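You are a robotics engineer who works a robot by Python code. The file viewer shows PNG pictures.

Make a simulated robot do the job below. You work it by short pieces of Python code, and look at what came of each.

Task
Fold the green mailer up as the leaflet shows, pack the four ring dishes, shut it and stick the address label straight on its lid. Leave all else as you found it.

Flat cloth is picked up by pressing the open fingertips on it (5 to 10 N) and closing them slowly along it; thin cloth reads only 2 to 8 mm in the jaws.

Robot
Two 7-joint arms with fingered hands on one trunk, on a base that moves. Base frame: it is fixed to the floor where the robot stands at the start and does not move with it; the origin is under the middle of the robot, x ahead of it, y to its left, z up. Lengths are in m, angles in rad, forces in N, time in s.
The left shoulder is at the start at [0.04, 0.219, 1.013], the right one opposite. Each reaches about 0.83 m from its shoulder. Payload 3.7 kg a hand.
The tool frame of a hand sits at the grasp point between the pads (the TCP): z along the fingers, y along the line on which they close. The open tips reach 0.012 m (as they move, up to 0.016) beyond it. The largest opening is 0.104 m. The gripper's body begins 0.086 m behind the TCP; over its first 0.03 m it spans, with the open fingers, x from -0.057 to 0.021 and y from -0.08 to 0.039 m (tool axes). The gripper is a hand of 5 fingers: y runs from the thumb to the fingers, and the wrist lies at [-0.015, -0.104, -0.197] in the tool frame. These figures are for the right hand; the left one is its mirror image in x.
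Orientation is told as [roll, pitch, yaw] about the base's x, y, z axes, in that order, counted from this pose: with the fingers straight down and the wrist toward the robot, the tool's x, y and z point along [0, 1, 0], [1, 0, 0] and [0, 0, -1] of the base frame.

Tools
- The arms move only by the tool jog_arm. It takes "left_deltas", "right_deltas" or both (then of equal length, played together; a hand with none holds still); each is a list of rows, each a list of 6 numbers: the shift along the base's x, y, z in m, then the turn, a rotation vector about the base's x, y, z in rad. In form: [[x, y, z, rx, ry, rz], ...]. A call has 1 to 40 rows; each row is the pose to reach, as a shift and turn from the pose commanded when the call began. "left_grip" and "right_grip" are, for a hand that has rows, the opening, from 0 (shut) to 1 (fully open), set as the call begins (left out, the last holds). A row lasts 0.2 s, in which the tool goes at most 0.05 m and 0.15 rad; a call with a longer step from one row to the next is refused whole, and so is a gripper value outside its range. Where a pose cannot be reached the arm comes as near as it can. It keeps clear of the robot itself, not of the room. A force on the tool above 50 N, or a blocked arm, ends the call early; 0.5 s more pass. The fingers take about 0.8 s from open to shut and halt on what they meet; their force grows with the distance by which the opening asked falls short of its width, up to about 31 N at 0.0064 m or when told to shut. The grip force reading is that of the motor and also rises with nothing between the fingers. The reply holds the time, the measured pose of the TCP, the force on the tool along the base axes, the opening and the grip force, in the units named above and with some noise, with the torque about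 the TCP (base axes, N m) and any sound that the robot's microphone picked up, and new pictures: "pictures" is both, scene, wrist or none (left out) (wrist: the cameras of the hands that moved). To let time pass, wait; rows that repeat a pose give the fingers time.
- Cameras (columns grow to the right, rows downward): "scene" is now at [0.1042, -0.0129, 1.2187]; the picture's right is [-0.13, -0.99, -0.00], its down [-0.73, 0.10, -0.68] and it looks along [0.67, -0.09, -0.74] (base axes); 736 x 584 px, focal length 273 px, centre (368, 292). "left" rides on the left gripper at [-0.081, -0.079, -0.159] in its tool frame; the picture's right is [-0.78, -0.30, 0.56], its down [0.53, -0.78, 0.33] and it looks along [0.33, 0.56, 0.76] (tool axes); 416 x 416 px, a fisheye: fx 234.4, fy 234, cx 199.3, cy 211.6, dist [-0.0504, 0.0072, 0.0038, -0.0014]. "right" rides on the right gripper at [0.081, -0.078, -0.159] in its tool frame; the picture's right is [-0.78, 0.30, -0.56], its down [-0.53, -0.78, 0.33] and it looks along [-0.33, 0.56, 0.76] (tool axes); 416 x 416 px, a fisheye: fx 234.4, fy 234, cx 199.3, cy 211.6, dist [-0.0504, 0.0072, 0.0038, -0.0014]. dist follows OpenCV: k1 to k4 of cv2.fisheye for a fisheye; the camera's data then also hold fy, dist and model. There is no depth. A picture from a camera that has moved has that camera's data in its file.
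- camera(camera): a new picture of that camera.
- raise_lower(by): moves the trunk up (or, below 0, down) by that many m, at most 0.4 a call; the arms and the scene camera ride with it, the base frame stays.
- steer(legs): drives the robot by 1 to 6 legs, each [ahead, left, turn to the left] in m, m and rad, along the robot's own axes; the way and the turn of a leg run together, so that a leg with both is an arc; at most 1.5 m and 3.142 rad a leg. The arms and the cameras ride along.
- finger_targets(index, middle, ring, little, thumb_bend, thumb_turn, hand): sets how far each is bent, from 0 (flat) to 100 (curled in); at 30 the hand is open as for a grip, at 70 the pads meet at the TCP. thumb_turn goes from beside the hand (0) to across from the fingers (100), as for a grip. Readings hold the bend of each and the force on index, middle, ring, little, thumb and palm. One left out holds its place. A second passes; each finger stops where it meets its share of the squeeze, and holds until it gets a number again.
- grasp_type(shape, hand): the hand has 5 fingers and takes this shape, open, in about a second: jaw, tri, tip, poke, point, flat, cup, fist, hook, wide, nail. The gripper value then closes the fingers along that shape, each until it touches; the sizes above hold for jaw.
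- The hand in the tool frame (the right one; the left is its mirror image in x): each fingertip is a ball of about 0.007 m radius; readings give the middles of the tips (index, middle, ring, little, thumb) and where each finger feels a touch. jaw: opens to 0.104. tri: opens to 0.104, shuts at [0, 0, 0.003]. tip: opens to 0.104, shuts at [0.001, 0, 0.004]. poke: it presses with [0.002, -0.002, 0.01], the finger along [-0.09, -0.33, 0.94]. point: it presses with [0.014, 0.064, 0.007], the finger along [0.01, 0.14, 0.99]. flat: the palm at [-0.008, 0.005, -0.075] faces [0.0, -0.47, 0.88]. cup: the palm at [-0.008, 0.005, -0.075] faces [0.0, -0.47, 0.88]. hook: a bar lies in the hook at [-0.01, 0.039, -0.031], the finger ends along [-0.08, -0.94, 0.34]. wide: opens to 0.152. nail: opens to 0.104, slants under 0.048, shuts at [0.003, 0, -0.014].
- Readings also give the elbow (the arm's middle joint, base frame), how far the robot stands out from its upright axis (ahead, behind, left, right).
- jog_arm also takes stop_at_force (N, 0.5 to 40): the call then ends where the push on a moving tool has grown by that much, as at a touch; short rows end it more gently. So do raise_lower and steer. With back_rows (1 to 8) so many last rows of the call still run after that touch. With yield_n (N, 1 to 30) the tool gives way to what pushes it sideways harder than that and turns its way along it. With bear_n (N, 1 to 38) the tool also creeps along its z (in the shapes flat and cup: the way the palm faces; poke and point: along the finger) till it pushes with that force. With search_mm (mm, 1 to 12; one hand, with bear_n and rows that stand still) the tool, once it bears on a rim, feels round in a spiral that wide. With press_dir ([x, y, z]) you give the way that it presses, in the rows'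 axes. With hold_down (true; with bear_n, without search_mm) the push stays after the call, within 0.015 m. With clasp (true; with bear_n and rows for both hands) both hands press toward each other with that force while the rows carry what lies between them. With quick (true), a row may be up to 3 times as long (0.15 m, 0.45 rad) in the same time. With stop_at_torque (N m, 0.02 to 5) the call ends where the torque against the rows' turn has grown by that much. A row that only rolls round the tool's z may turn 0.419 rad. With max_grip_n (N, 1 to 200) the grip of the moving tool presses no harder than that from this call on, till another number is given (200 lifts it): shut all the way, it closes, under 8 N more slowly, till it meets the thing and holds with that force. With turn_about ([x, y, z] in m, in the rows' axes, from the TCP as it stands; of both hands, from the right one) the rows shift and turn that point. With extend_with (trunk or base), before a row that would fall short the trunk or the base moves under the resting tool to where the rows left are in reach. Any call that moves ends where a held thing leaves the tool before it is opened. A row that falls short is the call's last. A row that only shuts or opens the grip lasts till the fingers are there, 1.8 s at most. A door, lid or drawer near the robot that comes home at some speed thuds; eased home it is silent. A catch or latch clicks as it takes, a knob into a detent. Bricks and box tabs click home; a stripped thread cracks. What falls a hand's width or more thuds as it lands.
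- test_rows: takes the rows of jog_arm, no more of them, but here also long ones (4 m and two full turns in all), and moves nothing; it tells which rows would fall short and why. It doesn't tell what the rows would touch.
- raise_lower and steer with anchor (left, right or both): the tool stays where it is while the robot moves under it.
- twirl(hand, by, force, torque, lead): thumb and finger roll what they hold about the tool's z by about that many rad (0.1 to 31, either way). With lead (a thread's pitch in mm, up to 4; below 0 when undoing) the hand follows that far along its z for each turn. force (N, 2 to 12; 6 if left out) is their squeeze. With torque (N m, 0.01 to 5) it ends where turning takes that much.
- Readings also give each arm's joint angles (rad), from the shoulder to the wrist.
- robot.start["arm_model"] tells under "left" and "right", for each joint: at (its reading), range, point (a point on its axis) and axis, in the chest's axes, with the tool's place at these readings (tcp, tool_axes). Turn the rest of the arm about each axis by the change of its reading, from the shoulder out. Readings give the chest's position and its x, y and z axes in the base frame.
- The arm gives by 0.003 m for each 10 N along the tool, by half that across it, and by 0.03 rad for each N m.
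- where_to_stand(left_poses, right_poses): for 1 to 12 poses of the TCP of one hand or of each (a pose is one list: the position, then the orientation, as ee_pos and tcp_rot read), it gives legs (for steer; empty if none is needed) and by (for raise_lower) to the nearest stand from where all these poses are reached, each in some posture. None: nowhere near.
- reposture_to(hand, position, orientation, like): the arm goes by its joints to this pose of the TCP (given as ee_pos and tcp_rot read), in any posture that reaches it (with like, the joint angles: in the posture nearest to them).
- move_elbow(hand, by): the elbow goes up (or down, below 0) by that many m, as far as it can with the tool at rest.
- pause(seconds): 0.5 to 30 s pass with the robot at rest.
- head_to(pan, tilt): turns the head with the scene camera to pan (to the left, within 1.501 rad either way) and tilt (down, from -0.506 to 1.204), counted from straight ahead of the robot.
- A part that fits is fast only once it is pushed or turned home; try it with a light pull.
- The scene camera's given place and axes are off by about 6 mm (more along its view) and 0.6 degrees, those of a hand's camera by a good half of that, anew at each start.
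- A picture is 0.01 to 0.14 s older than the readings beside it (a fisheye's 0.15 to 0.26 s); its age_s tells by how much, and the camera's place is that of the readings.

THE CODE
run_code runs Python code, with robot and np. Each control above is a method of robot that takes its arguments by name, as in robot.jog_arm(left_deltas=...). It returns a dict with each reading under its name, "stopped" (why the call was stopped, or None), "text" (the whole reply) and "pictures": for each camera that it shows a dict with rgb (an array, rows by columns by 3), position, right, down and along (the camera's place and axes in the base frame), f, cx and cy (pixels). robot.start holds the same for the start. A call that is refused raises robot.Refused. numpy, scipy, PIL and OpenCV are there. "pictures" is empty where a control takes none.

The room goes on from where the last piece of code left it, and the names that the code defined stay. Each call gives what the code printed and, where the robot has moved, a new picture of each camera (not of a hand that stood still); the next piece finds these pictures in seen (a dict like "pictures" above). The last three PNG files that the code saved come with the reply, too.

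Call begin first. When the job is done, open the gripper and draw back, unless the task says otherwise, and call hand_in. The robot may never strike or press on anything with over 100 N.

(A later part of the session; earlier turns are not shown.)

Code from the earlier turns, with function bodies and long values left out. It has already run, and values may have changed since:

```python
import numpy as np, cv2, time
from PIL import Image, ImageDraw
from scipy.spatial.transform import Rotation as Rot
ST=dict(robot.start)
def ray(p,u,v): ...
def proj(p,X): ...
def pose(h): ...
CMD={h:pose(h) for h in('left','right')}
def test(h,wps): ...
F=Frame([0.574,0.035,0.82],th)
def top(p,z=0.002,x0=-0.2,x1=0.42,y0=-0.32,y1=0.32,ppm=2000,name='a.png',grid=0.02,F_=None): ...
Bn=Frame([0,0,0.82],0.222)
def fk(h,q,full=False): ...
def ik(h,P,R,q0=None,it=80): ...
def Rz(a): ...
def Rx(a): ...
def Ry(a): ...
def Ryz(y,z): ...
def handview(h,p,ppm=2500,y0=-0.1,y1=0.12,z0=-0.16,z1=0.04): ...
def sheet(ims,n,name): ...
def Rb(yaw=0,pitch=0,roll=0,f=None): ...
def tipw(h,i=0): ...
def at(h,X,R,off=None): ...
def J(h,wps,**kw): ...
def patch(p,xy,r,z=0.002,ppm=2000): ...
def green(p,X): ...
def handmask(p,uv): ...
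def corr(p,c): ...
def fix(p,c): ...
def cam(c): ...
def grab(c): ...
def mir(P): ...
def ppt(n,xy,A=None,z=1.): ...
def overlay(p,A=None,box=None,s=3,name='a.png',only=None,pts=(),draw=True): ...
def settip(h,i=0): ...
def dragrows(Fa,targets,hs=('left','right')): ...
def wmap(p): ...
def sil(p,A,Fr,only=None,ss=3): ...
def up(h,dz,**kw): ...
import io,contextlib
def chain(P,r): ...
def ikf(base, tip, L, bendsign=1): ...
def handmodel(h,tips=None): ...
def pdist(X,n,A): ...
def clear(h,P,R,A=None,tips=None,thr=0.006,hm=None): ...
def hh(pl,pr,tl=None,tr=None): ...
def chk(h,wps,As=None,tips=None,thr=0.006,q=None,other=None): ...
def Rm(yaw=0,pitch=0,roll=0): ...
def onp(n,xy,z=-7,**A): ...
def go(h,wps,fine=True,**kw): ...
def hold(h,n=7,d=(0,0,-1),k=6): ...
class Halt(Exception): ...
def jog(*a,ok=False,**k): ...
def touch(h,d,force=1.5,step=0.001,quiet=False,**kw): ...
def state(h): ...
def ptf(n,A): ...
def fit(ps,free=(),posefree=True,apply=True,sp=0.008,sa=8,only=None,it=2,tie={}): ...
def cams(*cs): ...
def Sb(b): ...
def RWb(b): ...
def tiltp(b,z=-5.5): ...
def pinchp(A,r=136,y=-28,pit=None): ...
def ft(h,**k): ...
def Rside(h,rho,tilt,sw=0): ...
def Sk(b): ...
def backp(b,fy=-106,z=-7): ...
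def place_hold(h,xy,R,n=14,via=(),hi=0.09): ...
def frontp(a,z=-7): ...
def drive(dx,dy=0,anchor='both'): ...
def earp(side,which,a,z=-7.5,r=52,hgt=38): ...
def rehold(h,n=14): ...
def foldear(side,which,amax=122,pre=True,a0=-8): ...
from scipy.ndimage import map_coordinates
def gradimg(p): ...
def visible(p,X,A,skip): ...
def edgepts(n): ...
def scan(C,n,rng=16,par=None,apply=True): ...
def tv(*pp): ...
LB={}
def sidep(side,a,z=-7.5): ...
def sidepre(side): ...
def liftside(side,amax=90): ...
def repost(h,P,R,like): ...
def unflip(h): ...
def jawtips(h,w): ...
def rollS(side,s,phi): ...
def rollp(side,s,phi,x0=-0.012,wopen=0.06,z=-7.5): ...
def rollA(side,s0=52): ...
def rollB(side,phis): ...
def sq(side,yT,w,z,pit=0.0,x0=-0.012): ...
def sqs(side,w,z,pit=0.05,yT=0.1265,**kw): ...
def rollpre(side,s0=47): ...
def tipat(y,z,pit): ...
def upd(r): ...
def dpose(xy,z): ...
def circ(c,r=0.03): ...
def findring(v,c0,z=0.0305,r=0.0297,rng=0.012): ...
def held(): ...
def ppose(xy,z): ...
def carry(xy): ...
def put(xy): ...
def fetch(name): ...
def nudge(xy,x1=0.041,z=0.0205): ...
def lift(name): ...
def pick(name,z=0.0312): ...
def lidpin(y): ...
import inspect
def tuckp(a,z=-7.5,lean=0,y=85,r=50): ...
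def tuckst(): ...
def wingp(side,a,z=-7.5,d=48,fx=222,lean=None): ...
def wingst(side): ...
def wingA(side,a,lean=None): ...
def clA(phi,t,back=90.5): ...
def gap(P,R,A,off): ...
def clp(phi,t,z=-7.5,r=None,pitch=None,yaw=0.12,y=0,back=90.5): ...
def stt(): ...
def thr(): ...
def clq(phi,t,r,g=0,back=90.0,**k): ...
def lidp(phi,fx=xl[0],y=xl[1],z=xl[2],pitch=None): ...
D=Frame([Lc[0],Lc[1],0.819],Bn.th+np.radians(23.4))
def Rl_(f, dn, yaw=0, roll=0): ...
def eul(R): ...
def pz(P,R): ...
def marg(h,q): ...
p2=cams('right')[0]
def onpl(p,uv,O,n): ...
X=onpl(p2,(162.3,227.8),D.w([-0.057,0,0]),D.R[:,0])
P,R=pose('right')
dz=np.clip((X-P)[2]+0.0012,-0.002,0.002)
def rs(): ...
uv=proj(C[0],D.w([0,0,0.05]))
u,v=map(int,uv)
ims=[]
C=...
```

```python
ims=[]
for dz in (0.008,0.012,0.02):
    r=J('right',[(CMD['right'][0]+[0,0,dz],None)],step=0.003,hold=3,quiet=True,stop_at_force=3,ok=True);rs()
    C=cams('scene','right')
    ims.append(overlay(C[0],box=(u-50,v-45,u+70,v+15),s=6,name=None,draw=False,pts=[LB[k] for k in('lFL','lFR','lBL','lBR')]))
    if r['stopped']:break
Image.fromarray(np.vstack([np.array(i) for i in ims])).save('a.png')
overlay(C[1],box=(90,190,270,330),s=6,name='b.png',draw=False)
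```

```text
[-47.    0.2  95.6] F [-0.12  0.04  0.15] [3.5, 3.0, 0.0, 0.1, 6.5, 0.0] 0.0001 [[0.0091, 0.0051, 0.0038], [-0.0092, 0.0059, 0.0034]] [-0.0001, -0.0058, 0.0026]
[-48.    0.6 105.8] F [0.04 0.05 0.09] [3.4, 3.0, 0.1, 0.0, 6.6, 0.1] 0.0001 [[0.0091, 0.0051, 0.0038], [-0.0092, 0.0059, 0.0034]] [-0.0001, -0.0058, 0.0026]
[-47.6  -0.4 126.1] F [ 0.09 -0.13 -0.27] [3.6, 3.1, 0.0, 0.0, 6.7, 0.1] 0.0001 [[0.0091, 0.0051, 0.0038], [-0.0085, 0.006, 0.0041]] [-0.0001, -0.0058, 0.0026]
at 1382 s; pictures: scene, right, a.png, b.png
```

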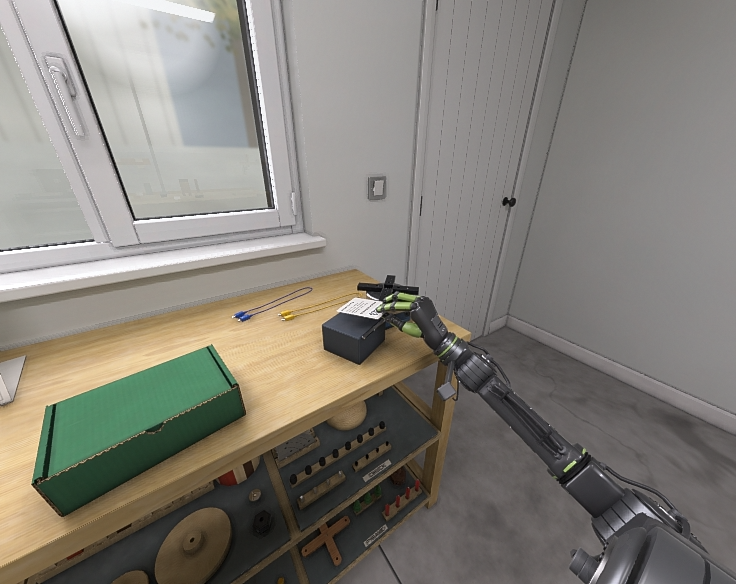

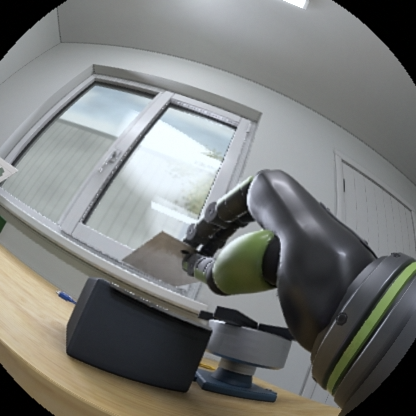

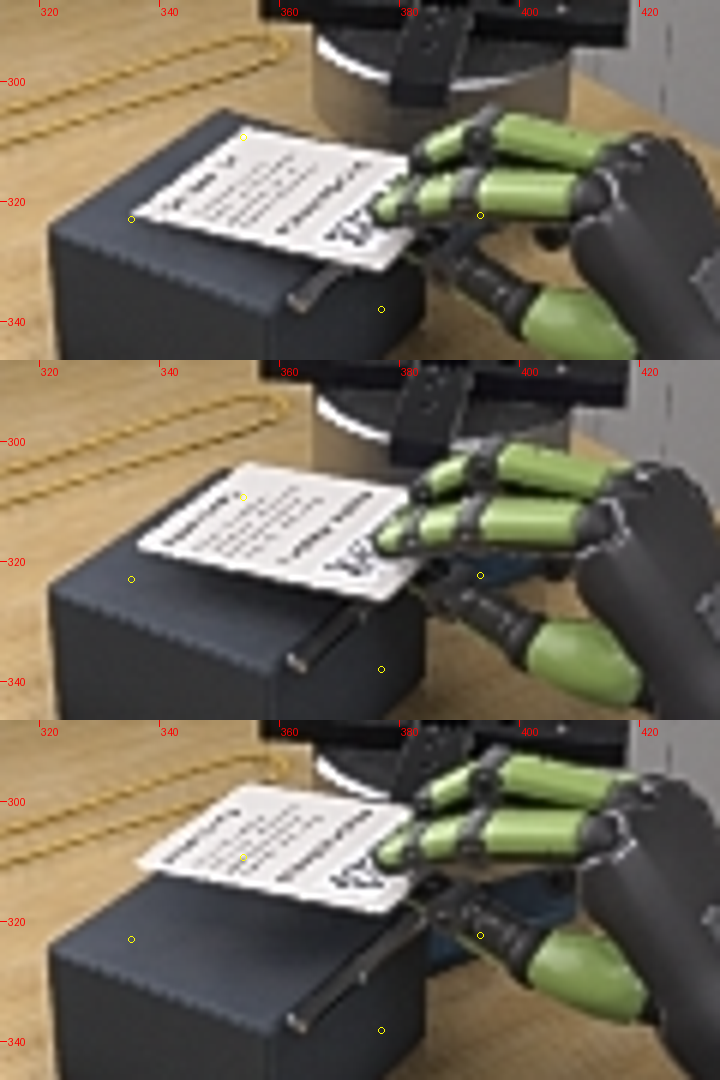

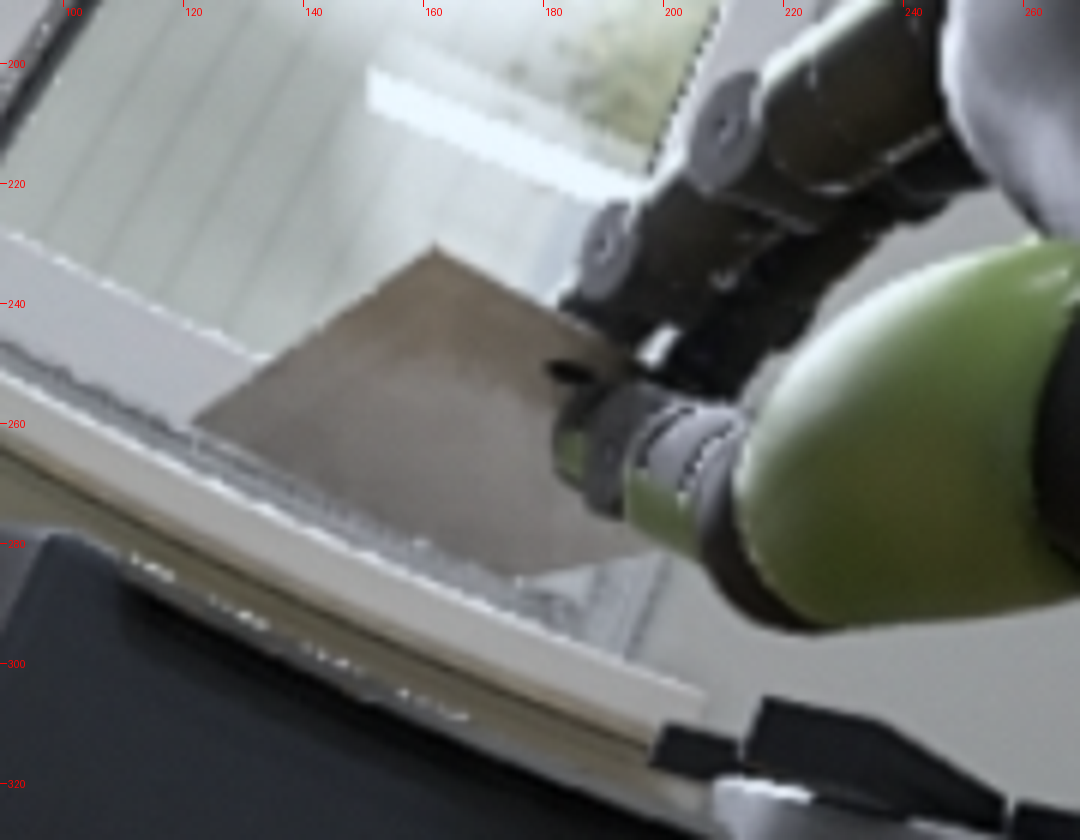

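```python
w=[(D.w([-0.055,0,0.165]),Rl_(D,8)),(Bn.w([0.385,-0.27,0.175]),Rl_(D,12,-8)),(F.w([-0.046,-0.02,0.15]),Rl_(F,14))]
test('right',w+[(F.w([-0.046,-0.02,0.10]),Rl_(F,14)),(F.w([-0.046,-0.02,0.09]),Rl_(F,26)),(F.w([-0.09,-0.02,0.095]),Rl_(F,26))])
chk('right',w,thr=0.03,other=pose('left'))
```

```text
every row is in reach
right fingertips at the last pose, as now bent (base frame): [[0.379, 0.013, 0.917], [0.386, -0.003, 0.918], [0.329, -0.042, 0.939], [0.328, -0.055, 0.94], [0.377, 0.003, 0.907]]
0 ok [-0.1  1.   0.3  1.8  0.1  0.4  1.1] {} (0.565, 'middle', 'index')
1 ok [ 0.3  0.5 -0.2  2.3 -0.2 -0.5  0.8] {} (0.338, 'index', 'cam')
2 ok [ 0.3 -0.2 -0.6  2.  -0.9 -0.6  0.7] {} (0.145, 'index', 'cam')
at 1382 s; pictures: scene
```

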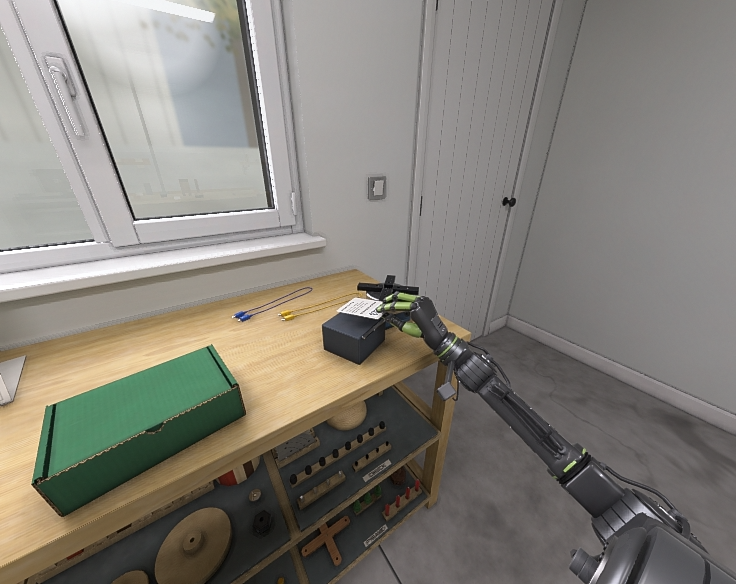

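```python
go('right',[(D.w([-0.055,0,0.165]),Rl_(D,8)),(Bn.w([0.385,-0.32,0.175]),Rl_(D,12,-8))],step=0.02,astep=0.08,fine=False)
drive(0.01,0.09,anchor=None)
upd(robot.head_to(pan=0.0,tilt=0.5))
C=cams();fit([C[0],C[1]],free=[],it=3)
w=[(F.w([-0.046,-0.02,0.15]),Rl_(F,14))]
chk('right',w,thr=0.03,other=pose('left'))
go('right',w,step=0.02,astep=0.08)
print(ST['right_joint angles'],ST['right_finger forces'])
C=cams();overlay(C[2],s=2.5,name='a.png',draw=False)
```

```text
drive None [-0.1203 -0.0162] 0.228
fit: bench [ 0.4552 -0.0464] deg 8.1 {}
0 ok [ 0.3  0.1 -0.5  2.2 -0.7 -0.6  0.7] {} (0.22, 'index', 'cam')
[0.374, 0.185, -0.562, 2.194, -0.737, -0.7, 0.812] [3.7, 3.3, 0.1, 0.0, 7.0, 0.0]
at 1392 s; pictures: scene, right, left, a.png
```

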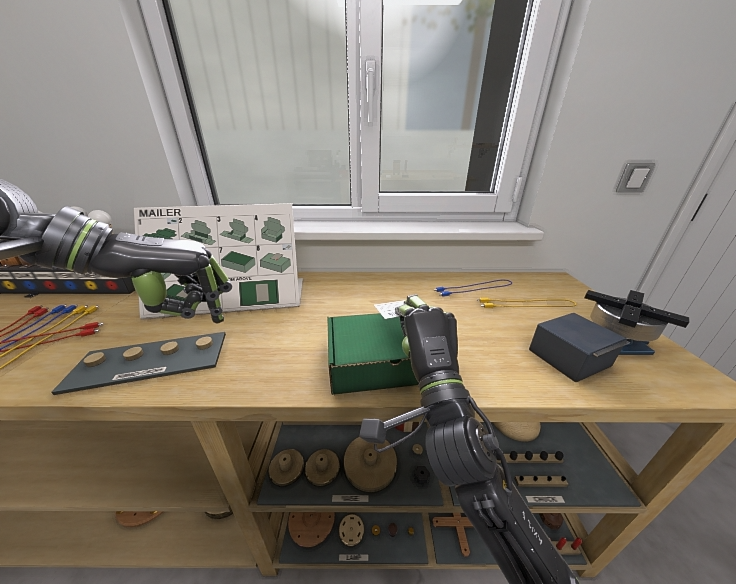

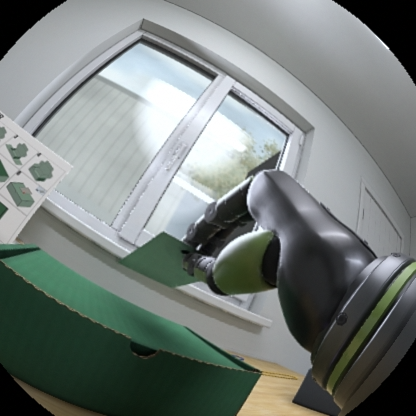

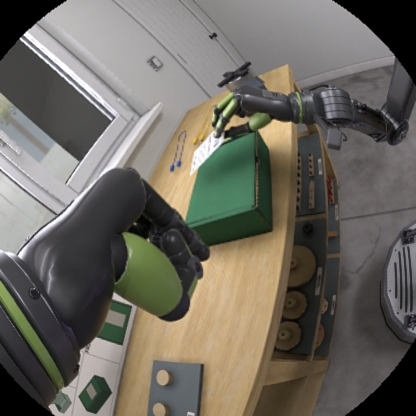

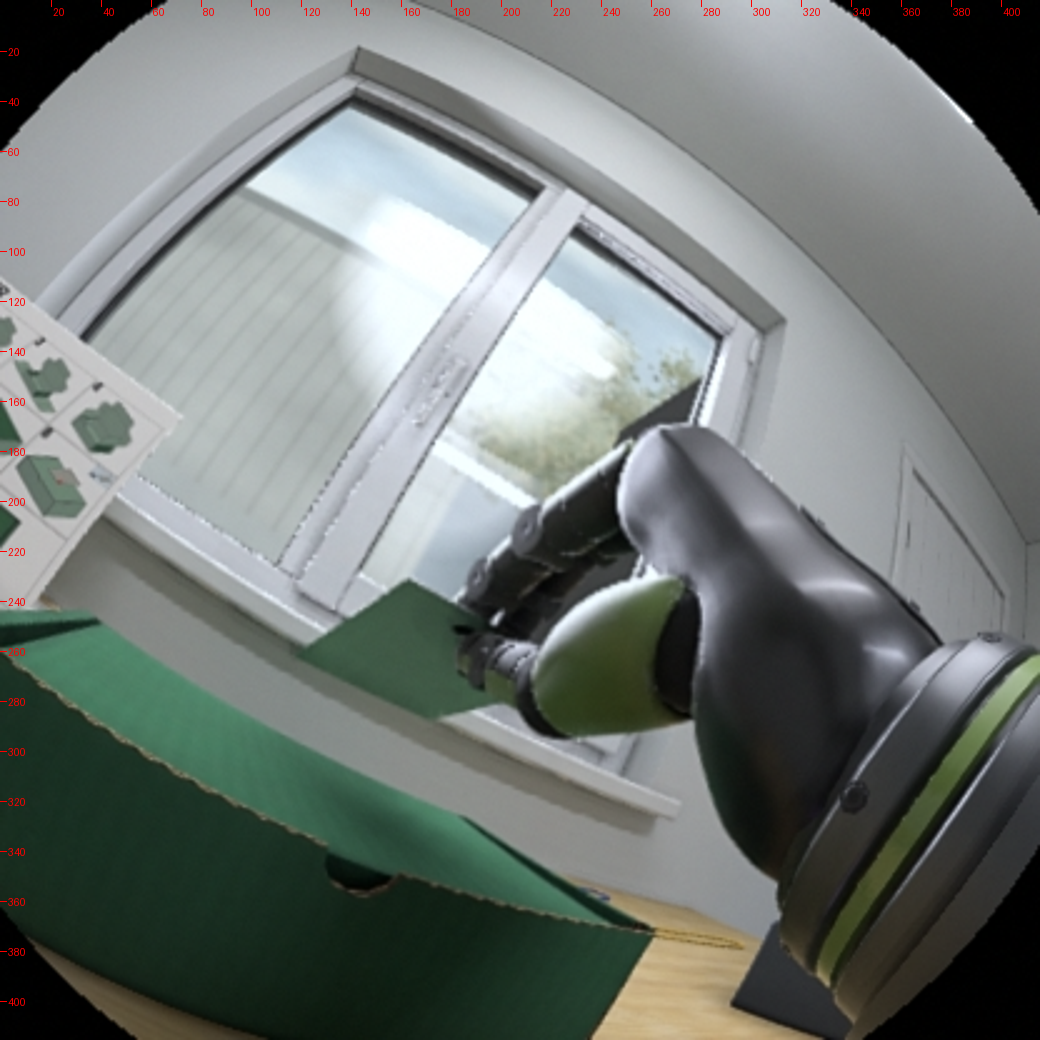

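```python
RP=(F.w([-0.046,-0.02,0.10]),Rl_(F,14))
for yaw,pitch,roll in [(-1.2,-0.2,0),(-1.4,-0.3,0),(-1.4,-0.5,0),(-1.2,-0.45,-0.1)]:
    R=Rm(yaw,pitch,roll);print(yaw,pitch,roll)
    chk('left',[at('left',F.w([0.04,-0.02,0.085]),R)],thr=0.02,other=RP)
    P,_=at('left',F.w([0.06,0.02,0.17]),R)
    q=chk('left',[(P,R)],thr=0.02,other=pose('right'));print('   cam',np.round(F.l(P+R@[-0.081,-0.079,-0.159]),3),'elbow',np.round(Bn.l(fk('left',q,True)[2][3]),2))
```

```text
-1.2 -0.2 0
0 ok [ 1.4  0.1 -0.9  1.   1.3 -1.2 -0.3] {'index/lid': 2} (0.057, 'thumb', 'index')
0 ok [ 1.6  0.1 -0.9  0.8  1.4 -1.3 -0.4] {} (0.096, 'index', 'index')
   cam [-0.053  0.095  0.313] elbow [0.23 0.24 0.21]
-1.4 -0.3 0
0 ok [ 1.4  0.1 -0.8  0.9  1.5 -1.2 -0.7] {'index/lid': 2} (0.063, 'thumb', 'index')
0 ok [ 1.6  0.1 -0.8  0.7  1.6 -1.4 -0.7] {} (0.096, 'index', 'index')
   cam [-0.038  0.129  0.301] elbow [0.23 0.23 0.2 ]
-1.4 -0.5 0
0 ok [ 1.3  0.2 -0.8  1.   1.6 -1.1 -0.7] {'index/lid': 2} (0.063, 'thumb', 'index')
0 ok [ 1.4  0.2 -0.7  0.9  1.7 -1.2 -0.7] {} (0.096, 'index', 'index')
   cam [-0.042  0.153  0.274] elbow [0.23 0.26 0.16]
-1.2 -0.45 -0.1
0 ok [ 1.3  0.2 -0.8  1.1  1.5 -1.  -0.4] {'index/lid': 1} (0.06, 'thumb', 'index')
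0 ok [ 1.4  0.2 -0.7  1.   1.6 -1.2 -0.5] {} (0.096, 'index', 'index')
   cam [-0.05   0.134  0.287] elbow [0.23 0.27 0.16]
at 1392 s; pictures: none, as the robot has not moved
```

```python
RV=Rm(-1.2,-0.15,0)
go('right',[(F.w([-0.046,-0.02,0.125]),Rl_(F,14))],step=0.008)
w=[at('left',F.w([0.02,0.2,0.2]),RV),at('left',F.w([0.07,0.07,0.15]),RV)]
chk('left',w,thr=0.03,other=pose('right'))
go('left',w,step=0.025)
C=cams()
overlay(C[1],s=2.5,name='a.png',only=['lid','front','stripL','stripR'])
print(ST['left_joint angles'],np.round(Bn.l(ST['left_elbow']),3))
```

```text
0 ok [ 1.5  0.6 -0.8  1.2  1.6 -1.6 -0.4] {} (0.219, 'index', 'index')
1 ok [ 1.6  0.2 -0.9  0.9  1.5 -1.4 -0.5] {} (0.128, 'index', 'index')
[1.548, 0.227, -0.826, 0.885, 1.429, -1.407, -0.496] [0.223 0.262 0.195]
at 1399 s; pictures: scene, right, left, a.png
```

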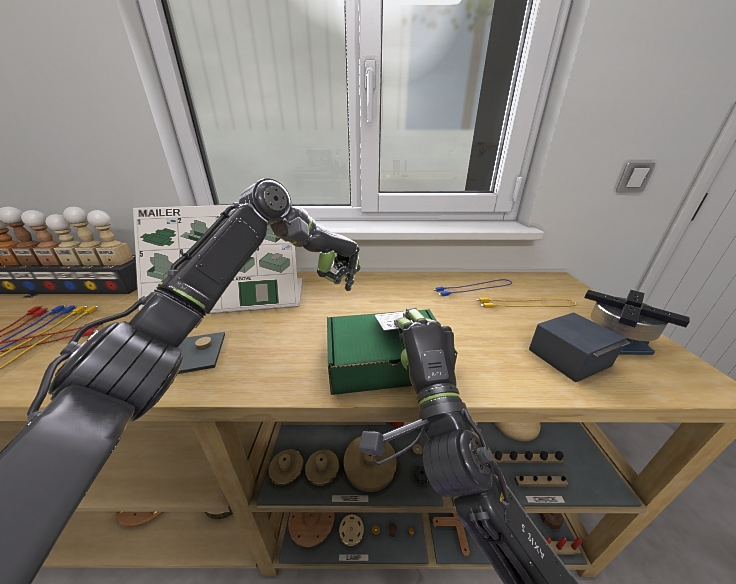

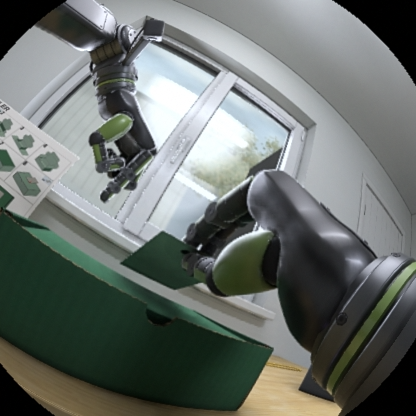

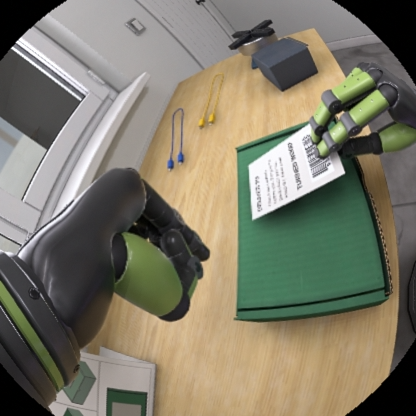

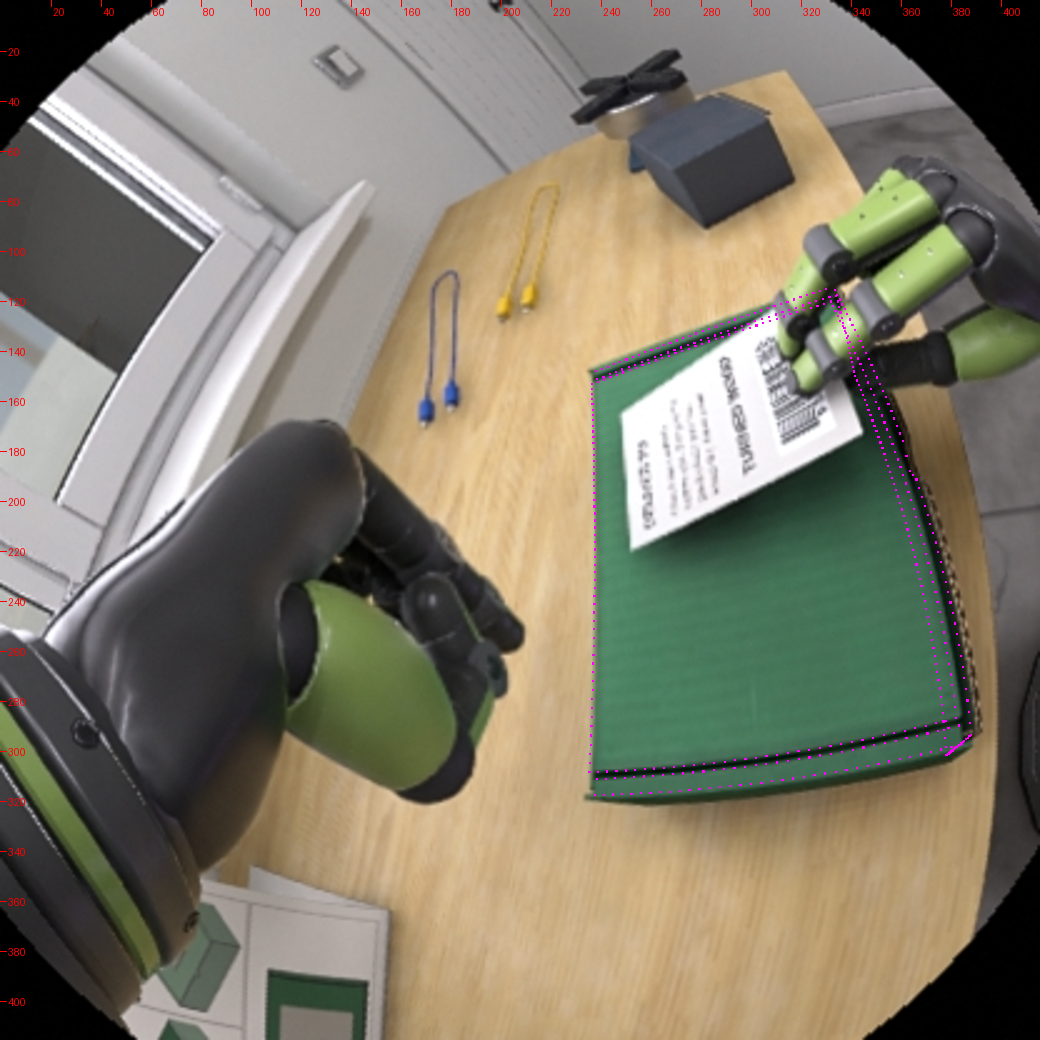

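```python
from scipy.optimize import least_squares
LW,LH=0.114,0.076
LC=np.array([[-1,1,0],[1,1,0],[1,-1,0],[-1,-1,0]])*[LW/2,LH/2,0]   # FL,BL,BR,FR
def labpts(x,L): return F.w(L@Rot.from_euler('ZYX',x[3:]).as_matrix().T+x[:3])
def snap(p,X,X2,rng=3.0,sign=0):
    g=p['rgb'].astype(float).mean(2);uv=proj(p,X);t=proj(p,X2)-uv;t/=np.linalg.norm(t,axis=1)[:,None];n=np.c_[-t[:,1],t[:,0]]
    s=np.arange(-rng,rng+.01,0.1);out=[];w=[]
    for a,b,tt in zip(uv,n,t):
        pr=np.mean([map_coordinates(g,(a+k*tt+s[:,None]*b).T[::-1],order=1) for k in(-1,0,1)],0)
        d=np.gradient(cv2.GaussianBlur(pr[None],(0,0),4)[0]);d=np.abs(d) if sign==0 else d*sign
        i=d.argmax();out.append(a+s[i]*b);w.append(d[i] if 2<i<len(s)-3 else 0)
    return np.array(out),n,np.array(w)
def labfit(ps,x0,spec,rng=(3,2,1.5),free=range(6)):
    x=np.array(x0,float);free=list(free)
    for rg in rng:
        obs=[]
        for p,sp in zip(ps,spec):
            for e,(a,b) in sp.items():
                A,B=LC[e],LC[(e+1)%4];L=A+np.linspace(a,b,14)[:,None]*(B-A)
                uv,n,w=snap(p,labpts(x,L),labpts(x,L+(B-A)*0.01),rg);k=w>0.8
                obs.append((p,L[k],uv[k],n[k]))
        def f(y):
            z=x.copy();z[free]=y
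            return np.concatenate([((proj(p,labpts(z,L))-uv)*n).sum(1) for p,L,uv,n in obs if len(L)])
        r=least_squares(f,x[free],loss='soft_l1',f_scale=0.4,x_scale=np.array([.001]*3+[.01]*3)[free]);x[free]=r.x
    print('label centre',np.round(x[:3]*1000,1),'yaw,pitch,roll',np.round(np.degrees(x[3:]),2),'rms',round(float(np.sqrt((r.fun**2).mean())),2),len(r.fun))
    print(' corners FL,BL,BR,FR',np.round(F.l(labpts(x,LC))*1000,1).tolist());return x
def cornerfit(obs,x0):
    f=lambda x:np.concatenate([proj(p,labpts(x,LC[i]))-uv for p,i,uv in obs])
    r=least_squares(f,x0,x_scale=[.001]*3+[.01]*3);print(np.round(r.fun,1));return r.x
x=cornerfit([(C[1],0,(344.6,173.2)),(C[1],1,(252,219.3)),(C[1],2,(247.6,164)),(C[2],0,(162.8,230.7)),(C[2],1,(119.3,262)),(C[2],2,(172.6,286.5))],[0,-0.02,0.11,0,0.3,0])
SPL={0:(0.05,0.95),1:(0.05,0.95),2:(0.05,0.7),3:(0.72,0.95)};SPR={0:(0.05,0.95),1:(0.05,0.95),2:(0.05,0.3),3:(0.75,0.95)}
xl_=labfit([C[1]],x,[SPL]);xr_=labfit([C[2]],x,[SPR]);XL=labfit(C[1:],x,[SPL,SPR])
overlay(C[1],box=(220,100,400,330),s=4.5,name='a.png',draw=False,pts=labpts(XL,LC))
overlay(C[2],box=(90,200,260,330),s=6,name='b.png',draw=False,pts=labpts(XL,LC))
T=top(C[1],0.076,-0.1,0.1,-0.135,0.135,4000,'c.png',F_=F)
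```

```text
[ 0.2 -1.   0.2 -0.3 -0.8  0.4 -0.9  0.  -0.8 -0.4  1.   0.7]
label centre [ -2.3 -20.4 110.6] yaw,pitch,roll [-1.   19.58 -2.72] rms 0.15 56
 corners FL,BL,BR,FR [[-55.9, 18.5, 128.0], [51.5, 16.6, 89.8], [51.4, -59.3, 93.2], [-56.0, -57.5, 131.4]]
label centre [ -0.7 -24.8 107.1] yaw,pitch,roll [-0.95 19.26 -2.36] rms 0.12 56
 corners FL,BL,BR,FR [[-54.4, 14.1, 124.5], [53.2, 12.3, 86.9], [53.0, -63.6, 89.8], [-54.6, -61.8, 127.4]]
label centre [ -2.3 -24.  107. ] yaw,pitch,roll [-0.81 19.14 -2.97] rms 0.41 112
 corners FL,BL,BR,FR [[-56.2, 14.7, 123.8], [51.5, 13.2, 86.5], [51.7, -62.7, 90.2], [-56.0, -61.2, 127.5]]
at 1399 s; pictures: a.png, b.png, c.png
```

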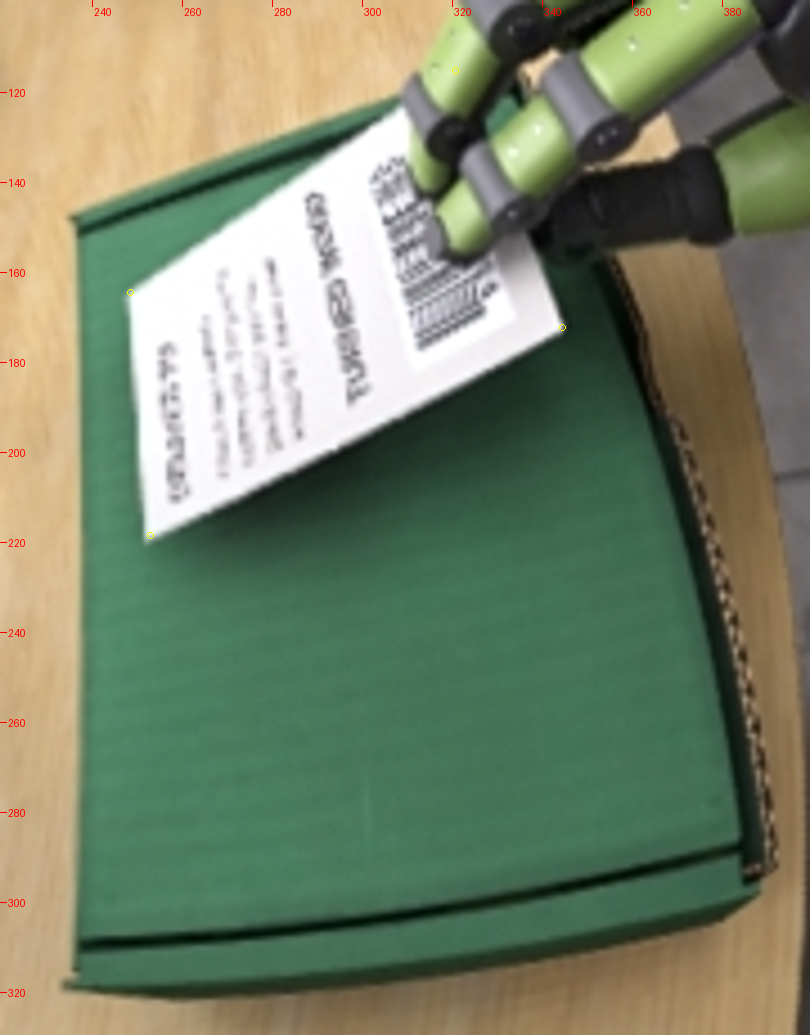

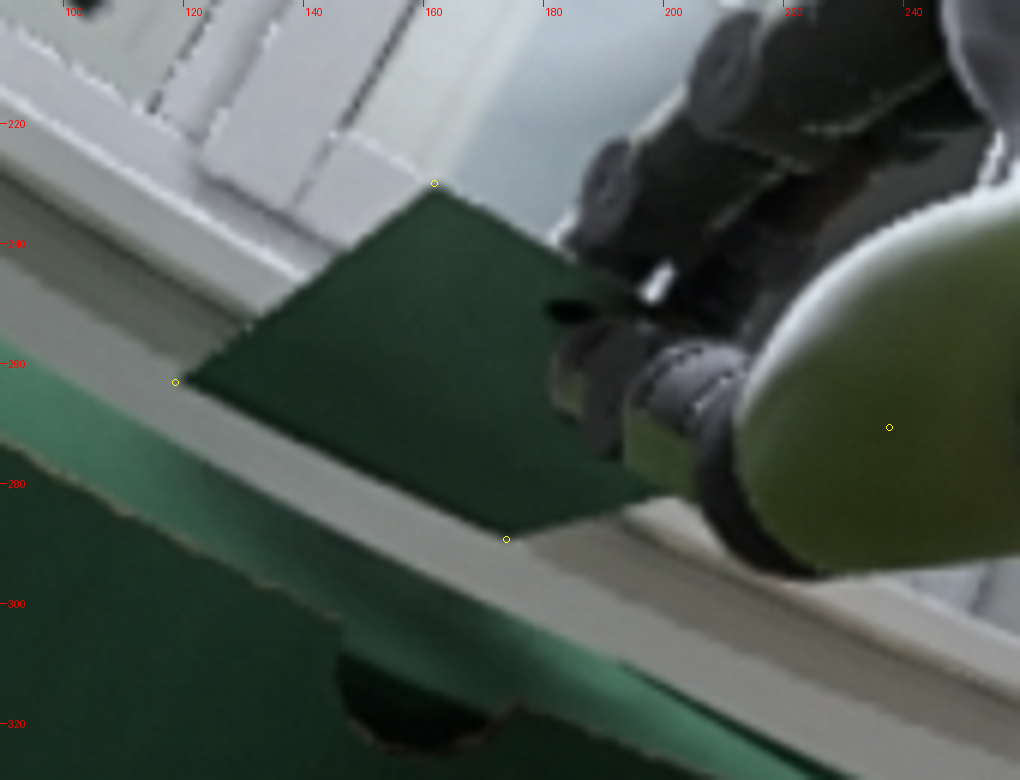

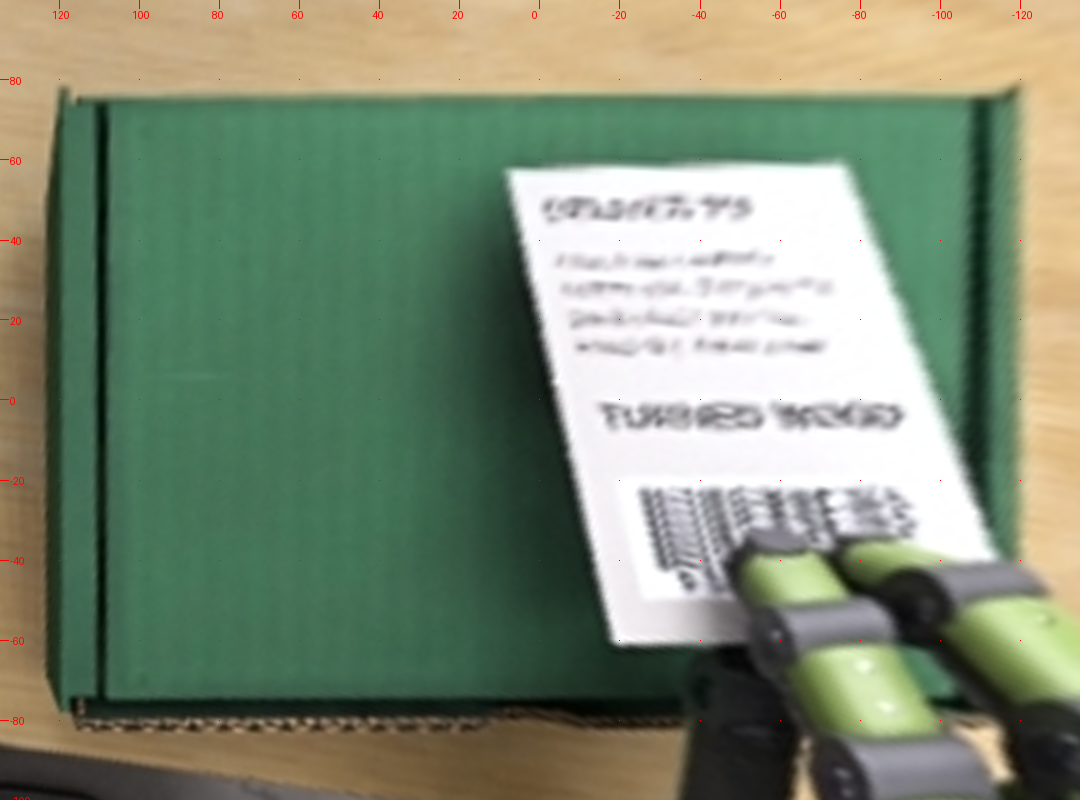

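```python
F.set(F.w([0.0003,-0.0002,0]),F.th+np.radians(0.2))
XL=labfit(C[1:],XL,[SPL,SPR])
def Tlab(x): return F.w(x[:3]),F.R@Rot.from_euler('ZYX',x[3:]).as_matrix()
def want(pitch,zfar=0.076,y=-0.0203,xfar=0.057,yaw=0,roll=0):
    a=np.radians(pitch);return np.array([xfar-0.057*np.cos(a),y,zfar+0.057*np.sin(a),np.radians(yaw),a,np.radians(roll)])
def moveto(xc,xd):
    (pc,Rc),(pd,Rd)=Tlab(xc),Tlab(xd);dR=Rd@Rc.T;P,R=CMD['right'];return pd+dR@(P-pc),dR@R
XD=want(17,zfar=0.080)
tg=moveto(XL,XD);print(np.round(F.l(tg[0])*1000,1))
chk('right',[tg,moveto(XL,want(17)),moveto(XL,want(14)),moveto(XL,want(12))],thr=0.015)
J('right',[tg],step=0.003,astep=0.02,hold=2,quiet=True,stop_at_force=2)
C=cams();xl_=labfit([C[1]],XD,[SPL],rng=(5,3,2,1.5));xr_=labfit([C[2]],XD,[SPR],rng=(5,3,2,1.5));XL=labfit(C[1:],xl_,[SPL,SPR])
T=top(C[1],0.076,-0.1,0.1,-0.135,0.135,4000,'a.png',F_=F)
overlay(C[2],box=(90,200,290,340),s=5,name='b.png',draw=False,pts=labpts(XL,LC))
```

```text
label centre [ -2.7 -23.8 107. ] yaw,pitch,roll [-1.02 19.14 -2.97] rms 0.41 112
 corners FL,BL,BR,FR [[-56.5, 15.1, 123.8], [51.2, 13.2, 86.5], [51.2, -62.7, 90.2], [-56.5, -60.8, 127.5]]
[-41.9 -17.  113.2]
0 ok [ 0.3  0.1 -0.5  2.1 -1.  -0.5  1.1] {'thumb/front': 12, 'thumb/lid': 13, 'thumb/tuck': 13} 
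1 ok [ 0.2  0.1 -0.5  2.1 -1.  -0.5  1.1] {'thumb/front': 8, 'thumb/lid': 9, 'thumb/tuck': 9} 
2 ok [ 0.2  0.1 -0.5  2.1 -1.2 -0.4  1.2] {'thumb/front': 1, 'thumb/lid': 2, 'thumb/tuck': 2} 
3 ok [ 0.2  0.  -0.4  2.  -1.4 -0.3  1.4] {'thumb/front': -3, 'thumb/lid': -2, 'thumb/tuck': -2} 
label centre [  2.9 -11.7 102.8] yaw,pitch,roll [ 0.89 17.65  3.68] rms 0.07 56
 corners FL,BL,BR,FR [[-51.3, 25.4, 122.4], [57.4, 27.0, 87.9], [57.1, -48.8, 83.2], [-51.6, -50.5, 117.8]]
label centre [-47.1  -5.3 102.8] yaw,pitch,roll [ 3.41 24.88 -0.04] rms 0.33 28
 corners FL,BL,BR,FR [[-101.0, 29.5, 126.8], [2.3, 35.7, 78.8], [6.8, -40.2, 78.9], [-96.4, -46.4, 126.8]]
label centre [  2.9 -12.9 101.9] yaw,pitch,roll [ 1.1  17.24  3.65] rms 0.33 112
 corners FL,BL,BR,FR [[-51.6, 24.0, 121.1], [57.3, 26.1, 87.3], [57.3, -49.8, 82.7], [-51.5, -51.9, 116.5]]
at 1402 s; pictures: scene, right, a.png, b.png
```

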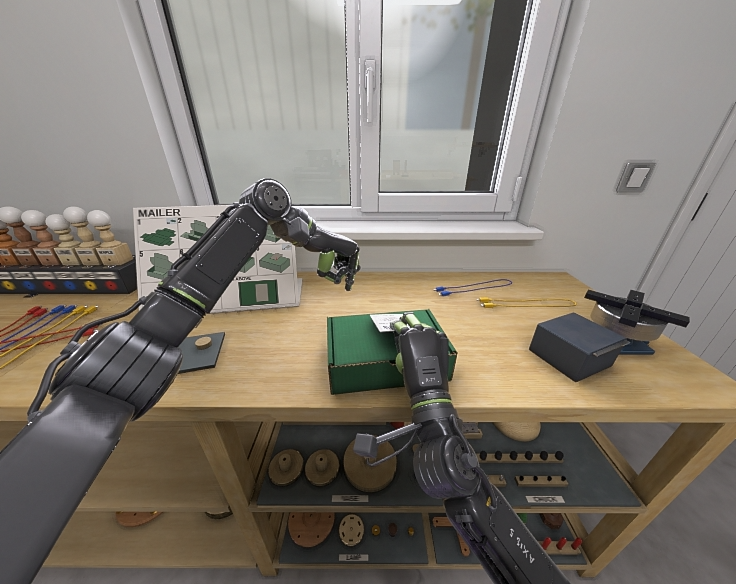

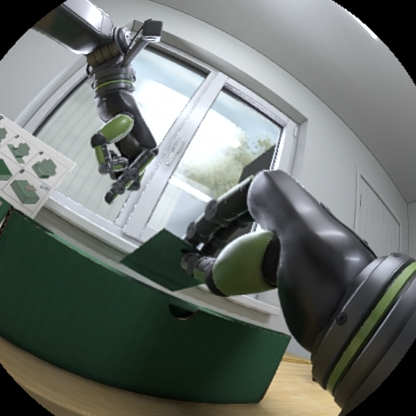

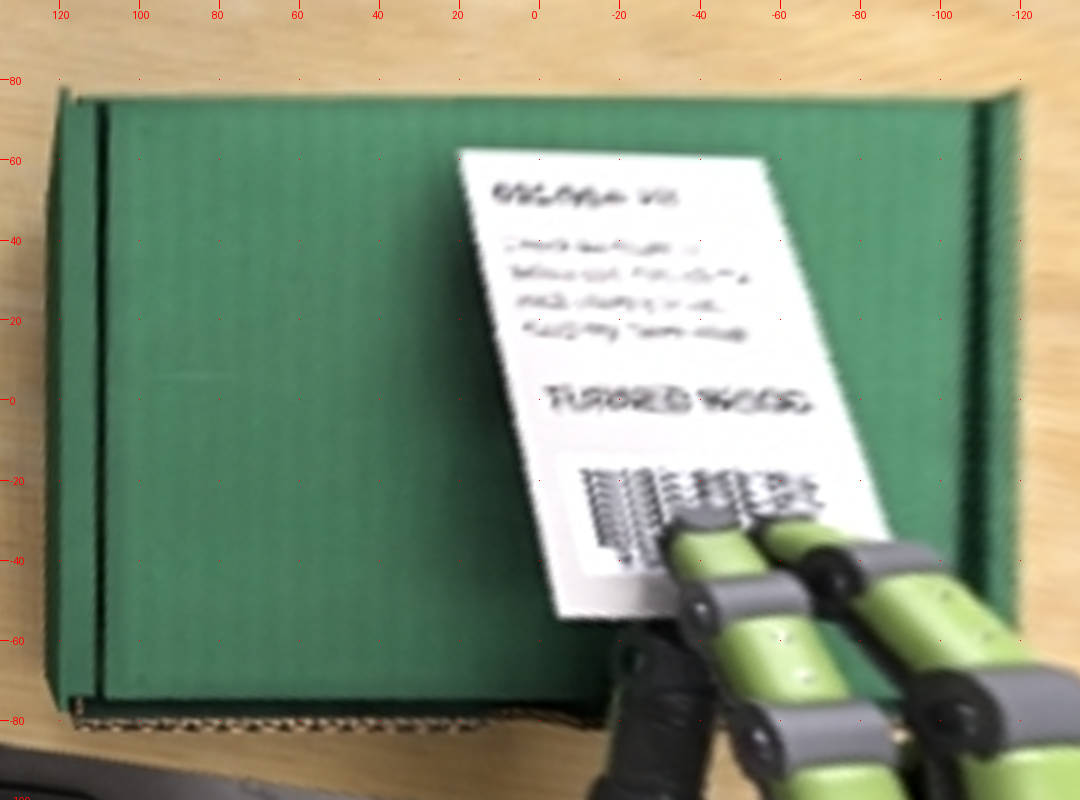

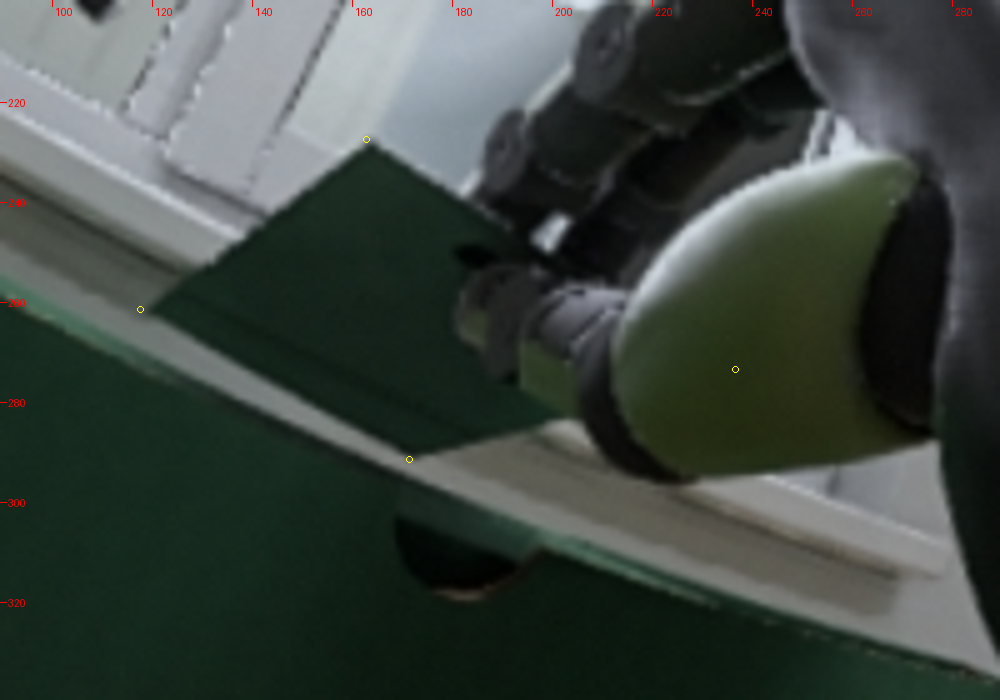

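```python
def hp():
    upd(robot.pause(seconds=0.5));P,R=pose('right');Pc,Rc=CMD['right']
    print('hand',np.round(F.l(P)*1000,1),'cmd',np.round(F.l(Pc)*1000,1),'rot err deg',np.round(np.degrees(F.R.T@Rot.from_matrix(R@Rc.T).as_rotvec()),2),ST['right_finger forces'],ST['right_fingertips'][:2],ST['right_fingertips'][4],np.round(np.array(ST['right_mean force'])@F.R,2))
hp();hp();print(ST['right_joint angles'])
def inhand(x):
    P,R=pose('right');p,Rl=Tlab(x);M=R.T@Rl;M0=np.array([[0,1,0],[0,0,1],[1,0,0.]])
    print('in hand',np.round(R.T@(p-P)*1000,1),np.round(np.degrees(Rot.from_matrix(M0.T@M).as_euler('ZYX')),2))
for i in range(2):
    C=cams();xl_=labfit([C[1]],XL,[SPL]);xr_=labfit([C[2]],XL,[SPR]);inhand(xr_);XL=labfit(C[1:],xl_,[SPL,SPR])
```

```text
hand [-41.4 -14.7 114. ] cmd [-41.9 -17.  113.2] rot err deg [-0.05  0.15  0.24] [3.1, 3.3, 0.0, 0.0, 6.6, 0.1] [[0.0091, 0.0051, 0.0038], [-0.0091, 0.0052, 0.0031]] [0.0006, -0.0066, 0.0029] [-0.42 -0.14  0.06]
hand [-41.4 -14.7 114. ] cmd [-41.9 -17.  113.2] rot err deg [-0.08  0.16  0.12] [3.2, 3.3, 0.0, 0.0, 6.5, 0.0] [[0.0091, 0.0051, 0.0038], [-0.0091, 0.0052, 0.0031]] [0.0006, -0.0066, 0.0029] [-0.37 -0.16 -0.39]
[0.318, 0.211, -0.616, 2.105, -1.018, -0.635, 1.134]
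label centre [  2.9 -11.9 102.7] yaw,pitch,roll [ 0.89 17.61  3.71] rms 0.07 56
 corners FL,BL,BR,FR [[-51.2, 25.2, 122.3], [57.4, 26.9, 87.8], [57.1, -48.9, 83.1], [-51.5, -50.6, 117.6]]
label centre [  3.1 -13.8 102.1] yaw,pitch,roll [ 1.01 17.12  3.49] rms 0.13 56
 corners FL,BL,BR,FR [[-51.4, 23.2, 121.1], [57.5, 25.1, 87.6], [57.5, -50.8, 83.2], [-51.4, -52.7, 116.7]]
in hand [ 0.3 -2.4 46. ] [0.1  5.15 0.61]
label centre [  2.9 -13.  101.8] yaw,pitch,roll [ 1.12 17.23  3.65] rms 0.31 112
 corners FL,BL,BR,FR [[-51.5, 23.9, 121.0], [57.3, 26.0, 87.2], [57.4, -49.8, 82.6], [-51.5, -52.0, 116.4]]
label centre [  3.  -13.1 101.7] yaw,pitch,roll [ 0.32 17.15  3.18] rms 0.07 56
 corners FL,BL,BR,FR [[-51.1, 24.5, 120.5], [57.9, 25.1, 86.9], [57.0, -50.8, 82.9], [-51.9, -51.4, 116.5]]
label centre [  4.7 -14.8 102.7] yaw,pitch,roll [ 0.09 17.15  3.32] rms 0.15 56
 corners FL,BL,BR,FR [[-49.2, 23.1, 121.6], [59.7, 23.3, 88.0], [58.5, -52.6, 83.7], [-50.4, -52.8, 117.4]]
in hand [-0.8 -1.5 47.4] [-0.9   5.13  0.63]
label centre [  2.8 -13.3 102. ] yaw,pitch,roll [ 0.34 17.14  3.25] rms 0.35 112
 corners FL,BL,BR,FR [[-51.3, 24.3, 120.9], [57.7, 24.9, 87.3], [56.9, -51.0, 83.2], [-52.1, -51.6, 116.8]]
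at 1404 s; pictures: scene
```

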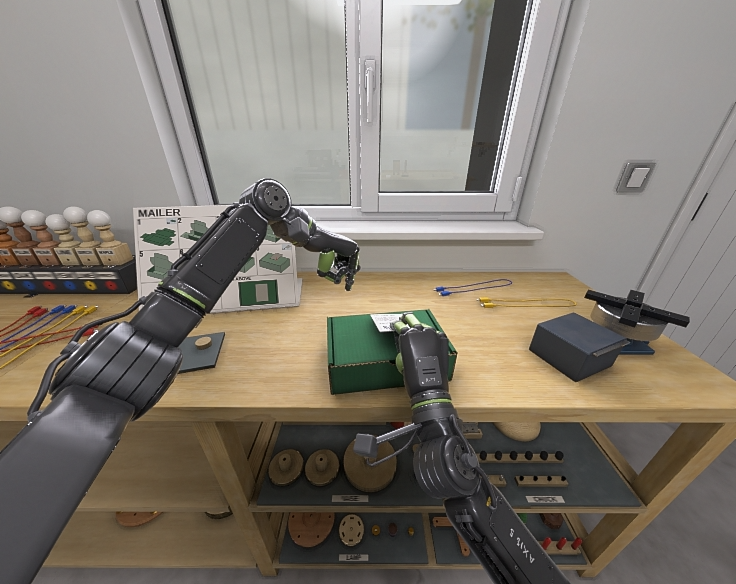

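```python
def meas(n=2,x0=None,show=True):
    global XL,C
    xs=[];x=XL if x0 is None else x0
    for i in range(n):
        C=cams()
        with contextlib.redirect_stdout(io.StringIO()):
            a=labfit([C[1]],x,[SPL],rng=(5,3,2,1.5));x=labfit(C[1:],a,[SPL,SPR])
        xs.append(x);print('  L',np.round(a[:3]*1000,1),np.round(np.degrees(a[3:]),1),'LR',np.round(x[:3]*1000,1),np.round(np.degrees(x[3:]),1))
    XL=np.mean(xs,0);print(' corners FL,BL,BR,FR',np.round(F.l(labpts(XL,LC))*1000,1).tolist())
    if show: top(C[1],0.076,-0.1,0.1,-0.135,0.135,4000,'a.png',F_=F)
XD=want(16.5,zfar=0.081,y=-0.0195,roll=0.7,yaw=0)
J('right',[moveto(XL,XD)],step=0.002,astep=0.015,hold=3,quiet=True,stop_at_force=2)
hp();meas(2,XD)
```

```text
hand [-43.8 -21.8 109.7] cmd [-42.4 -23.  108. ] rot err deg [0.23 0.11 0.33] [3.1, 3.5, 0.0, 0.1, 6.5, 0.0] [[0.0091, 0.0051, 0.0038], [-0.0091, 0.0052, 0.0031]] [0.0006, -0.0066, 0.0029] [ 0.15 -0.19  0.19]
  L [  1.5 -21.2  96.6] [ 0.5 16.   0.8] LR [  1.3 -22.9  95.5] [ 0.4 16.8  0.8]
  L [  1.5 -21.3  96.5] [ 0.5 16.   0.8] LR [  1.3 -22.9  95.5] [ 0.4 16.7  0.8]
 corners FL,BL,BR,FR [[-53.4, 14.8, 112.4], [55.8, 15.5, 79.5], [56.0, -60.5, 78.6], [-53.2, -61.2, 111.4]]
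at 1407 s; pictures: scene, right, a.png
```

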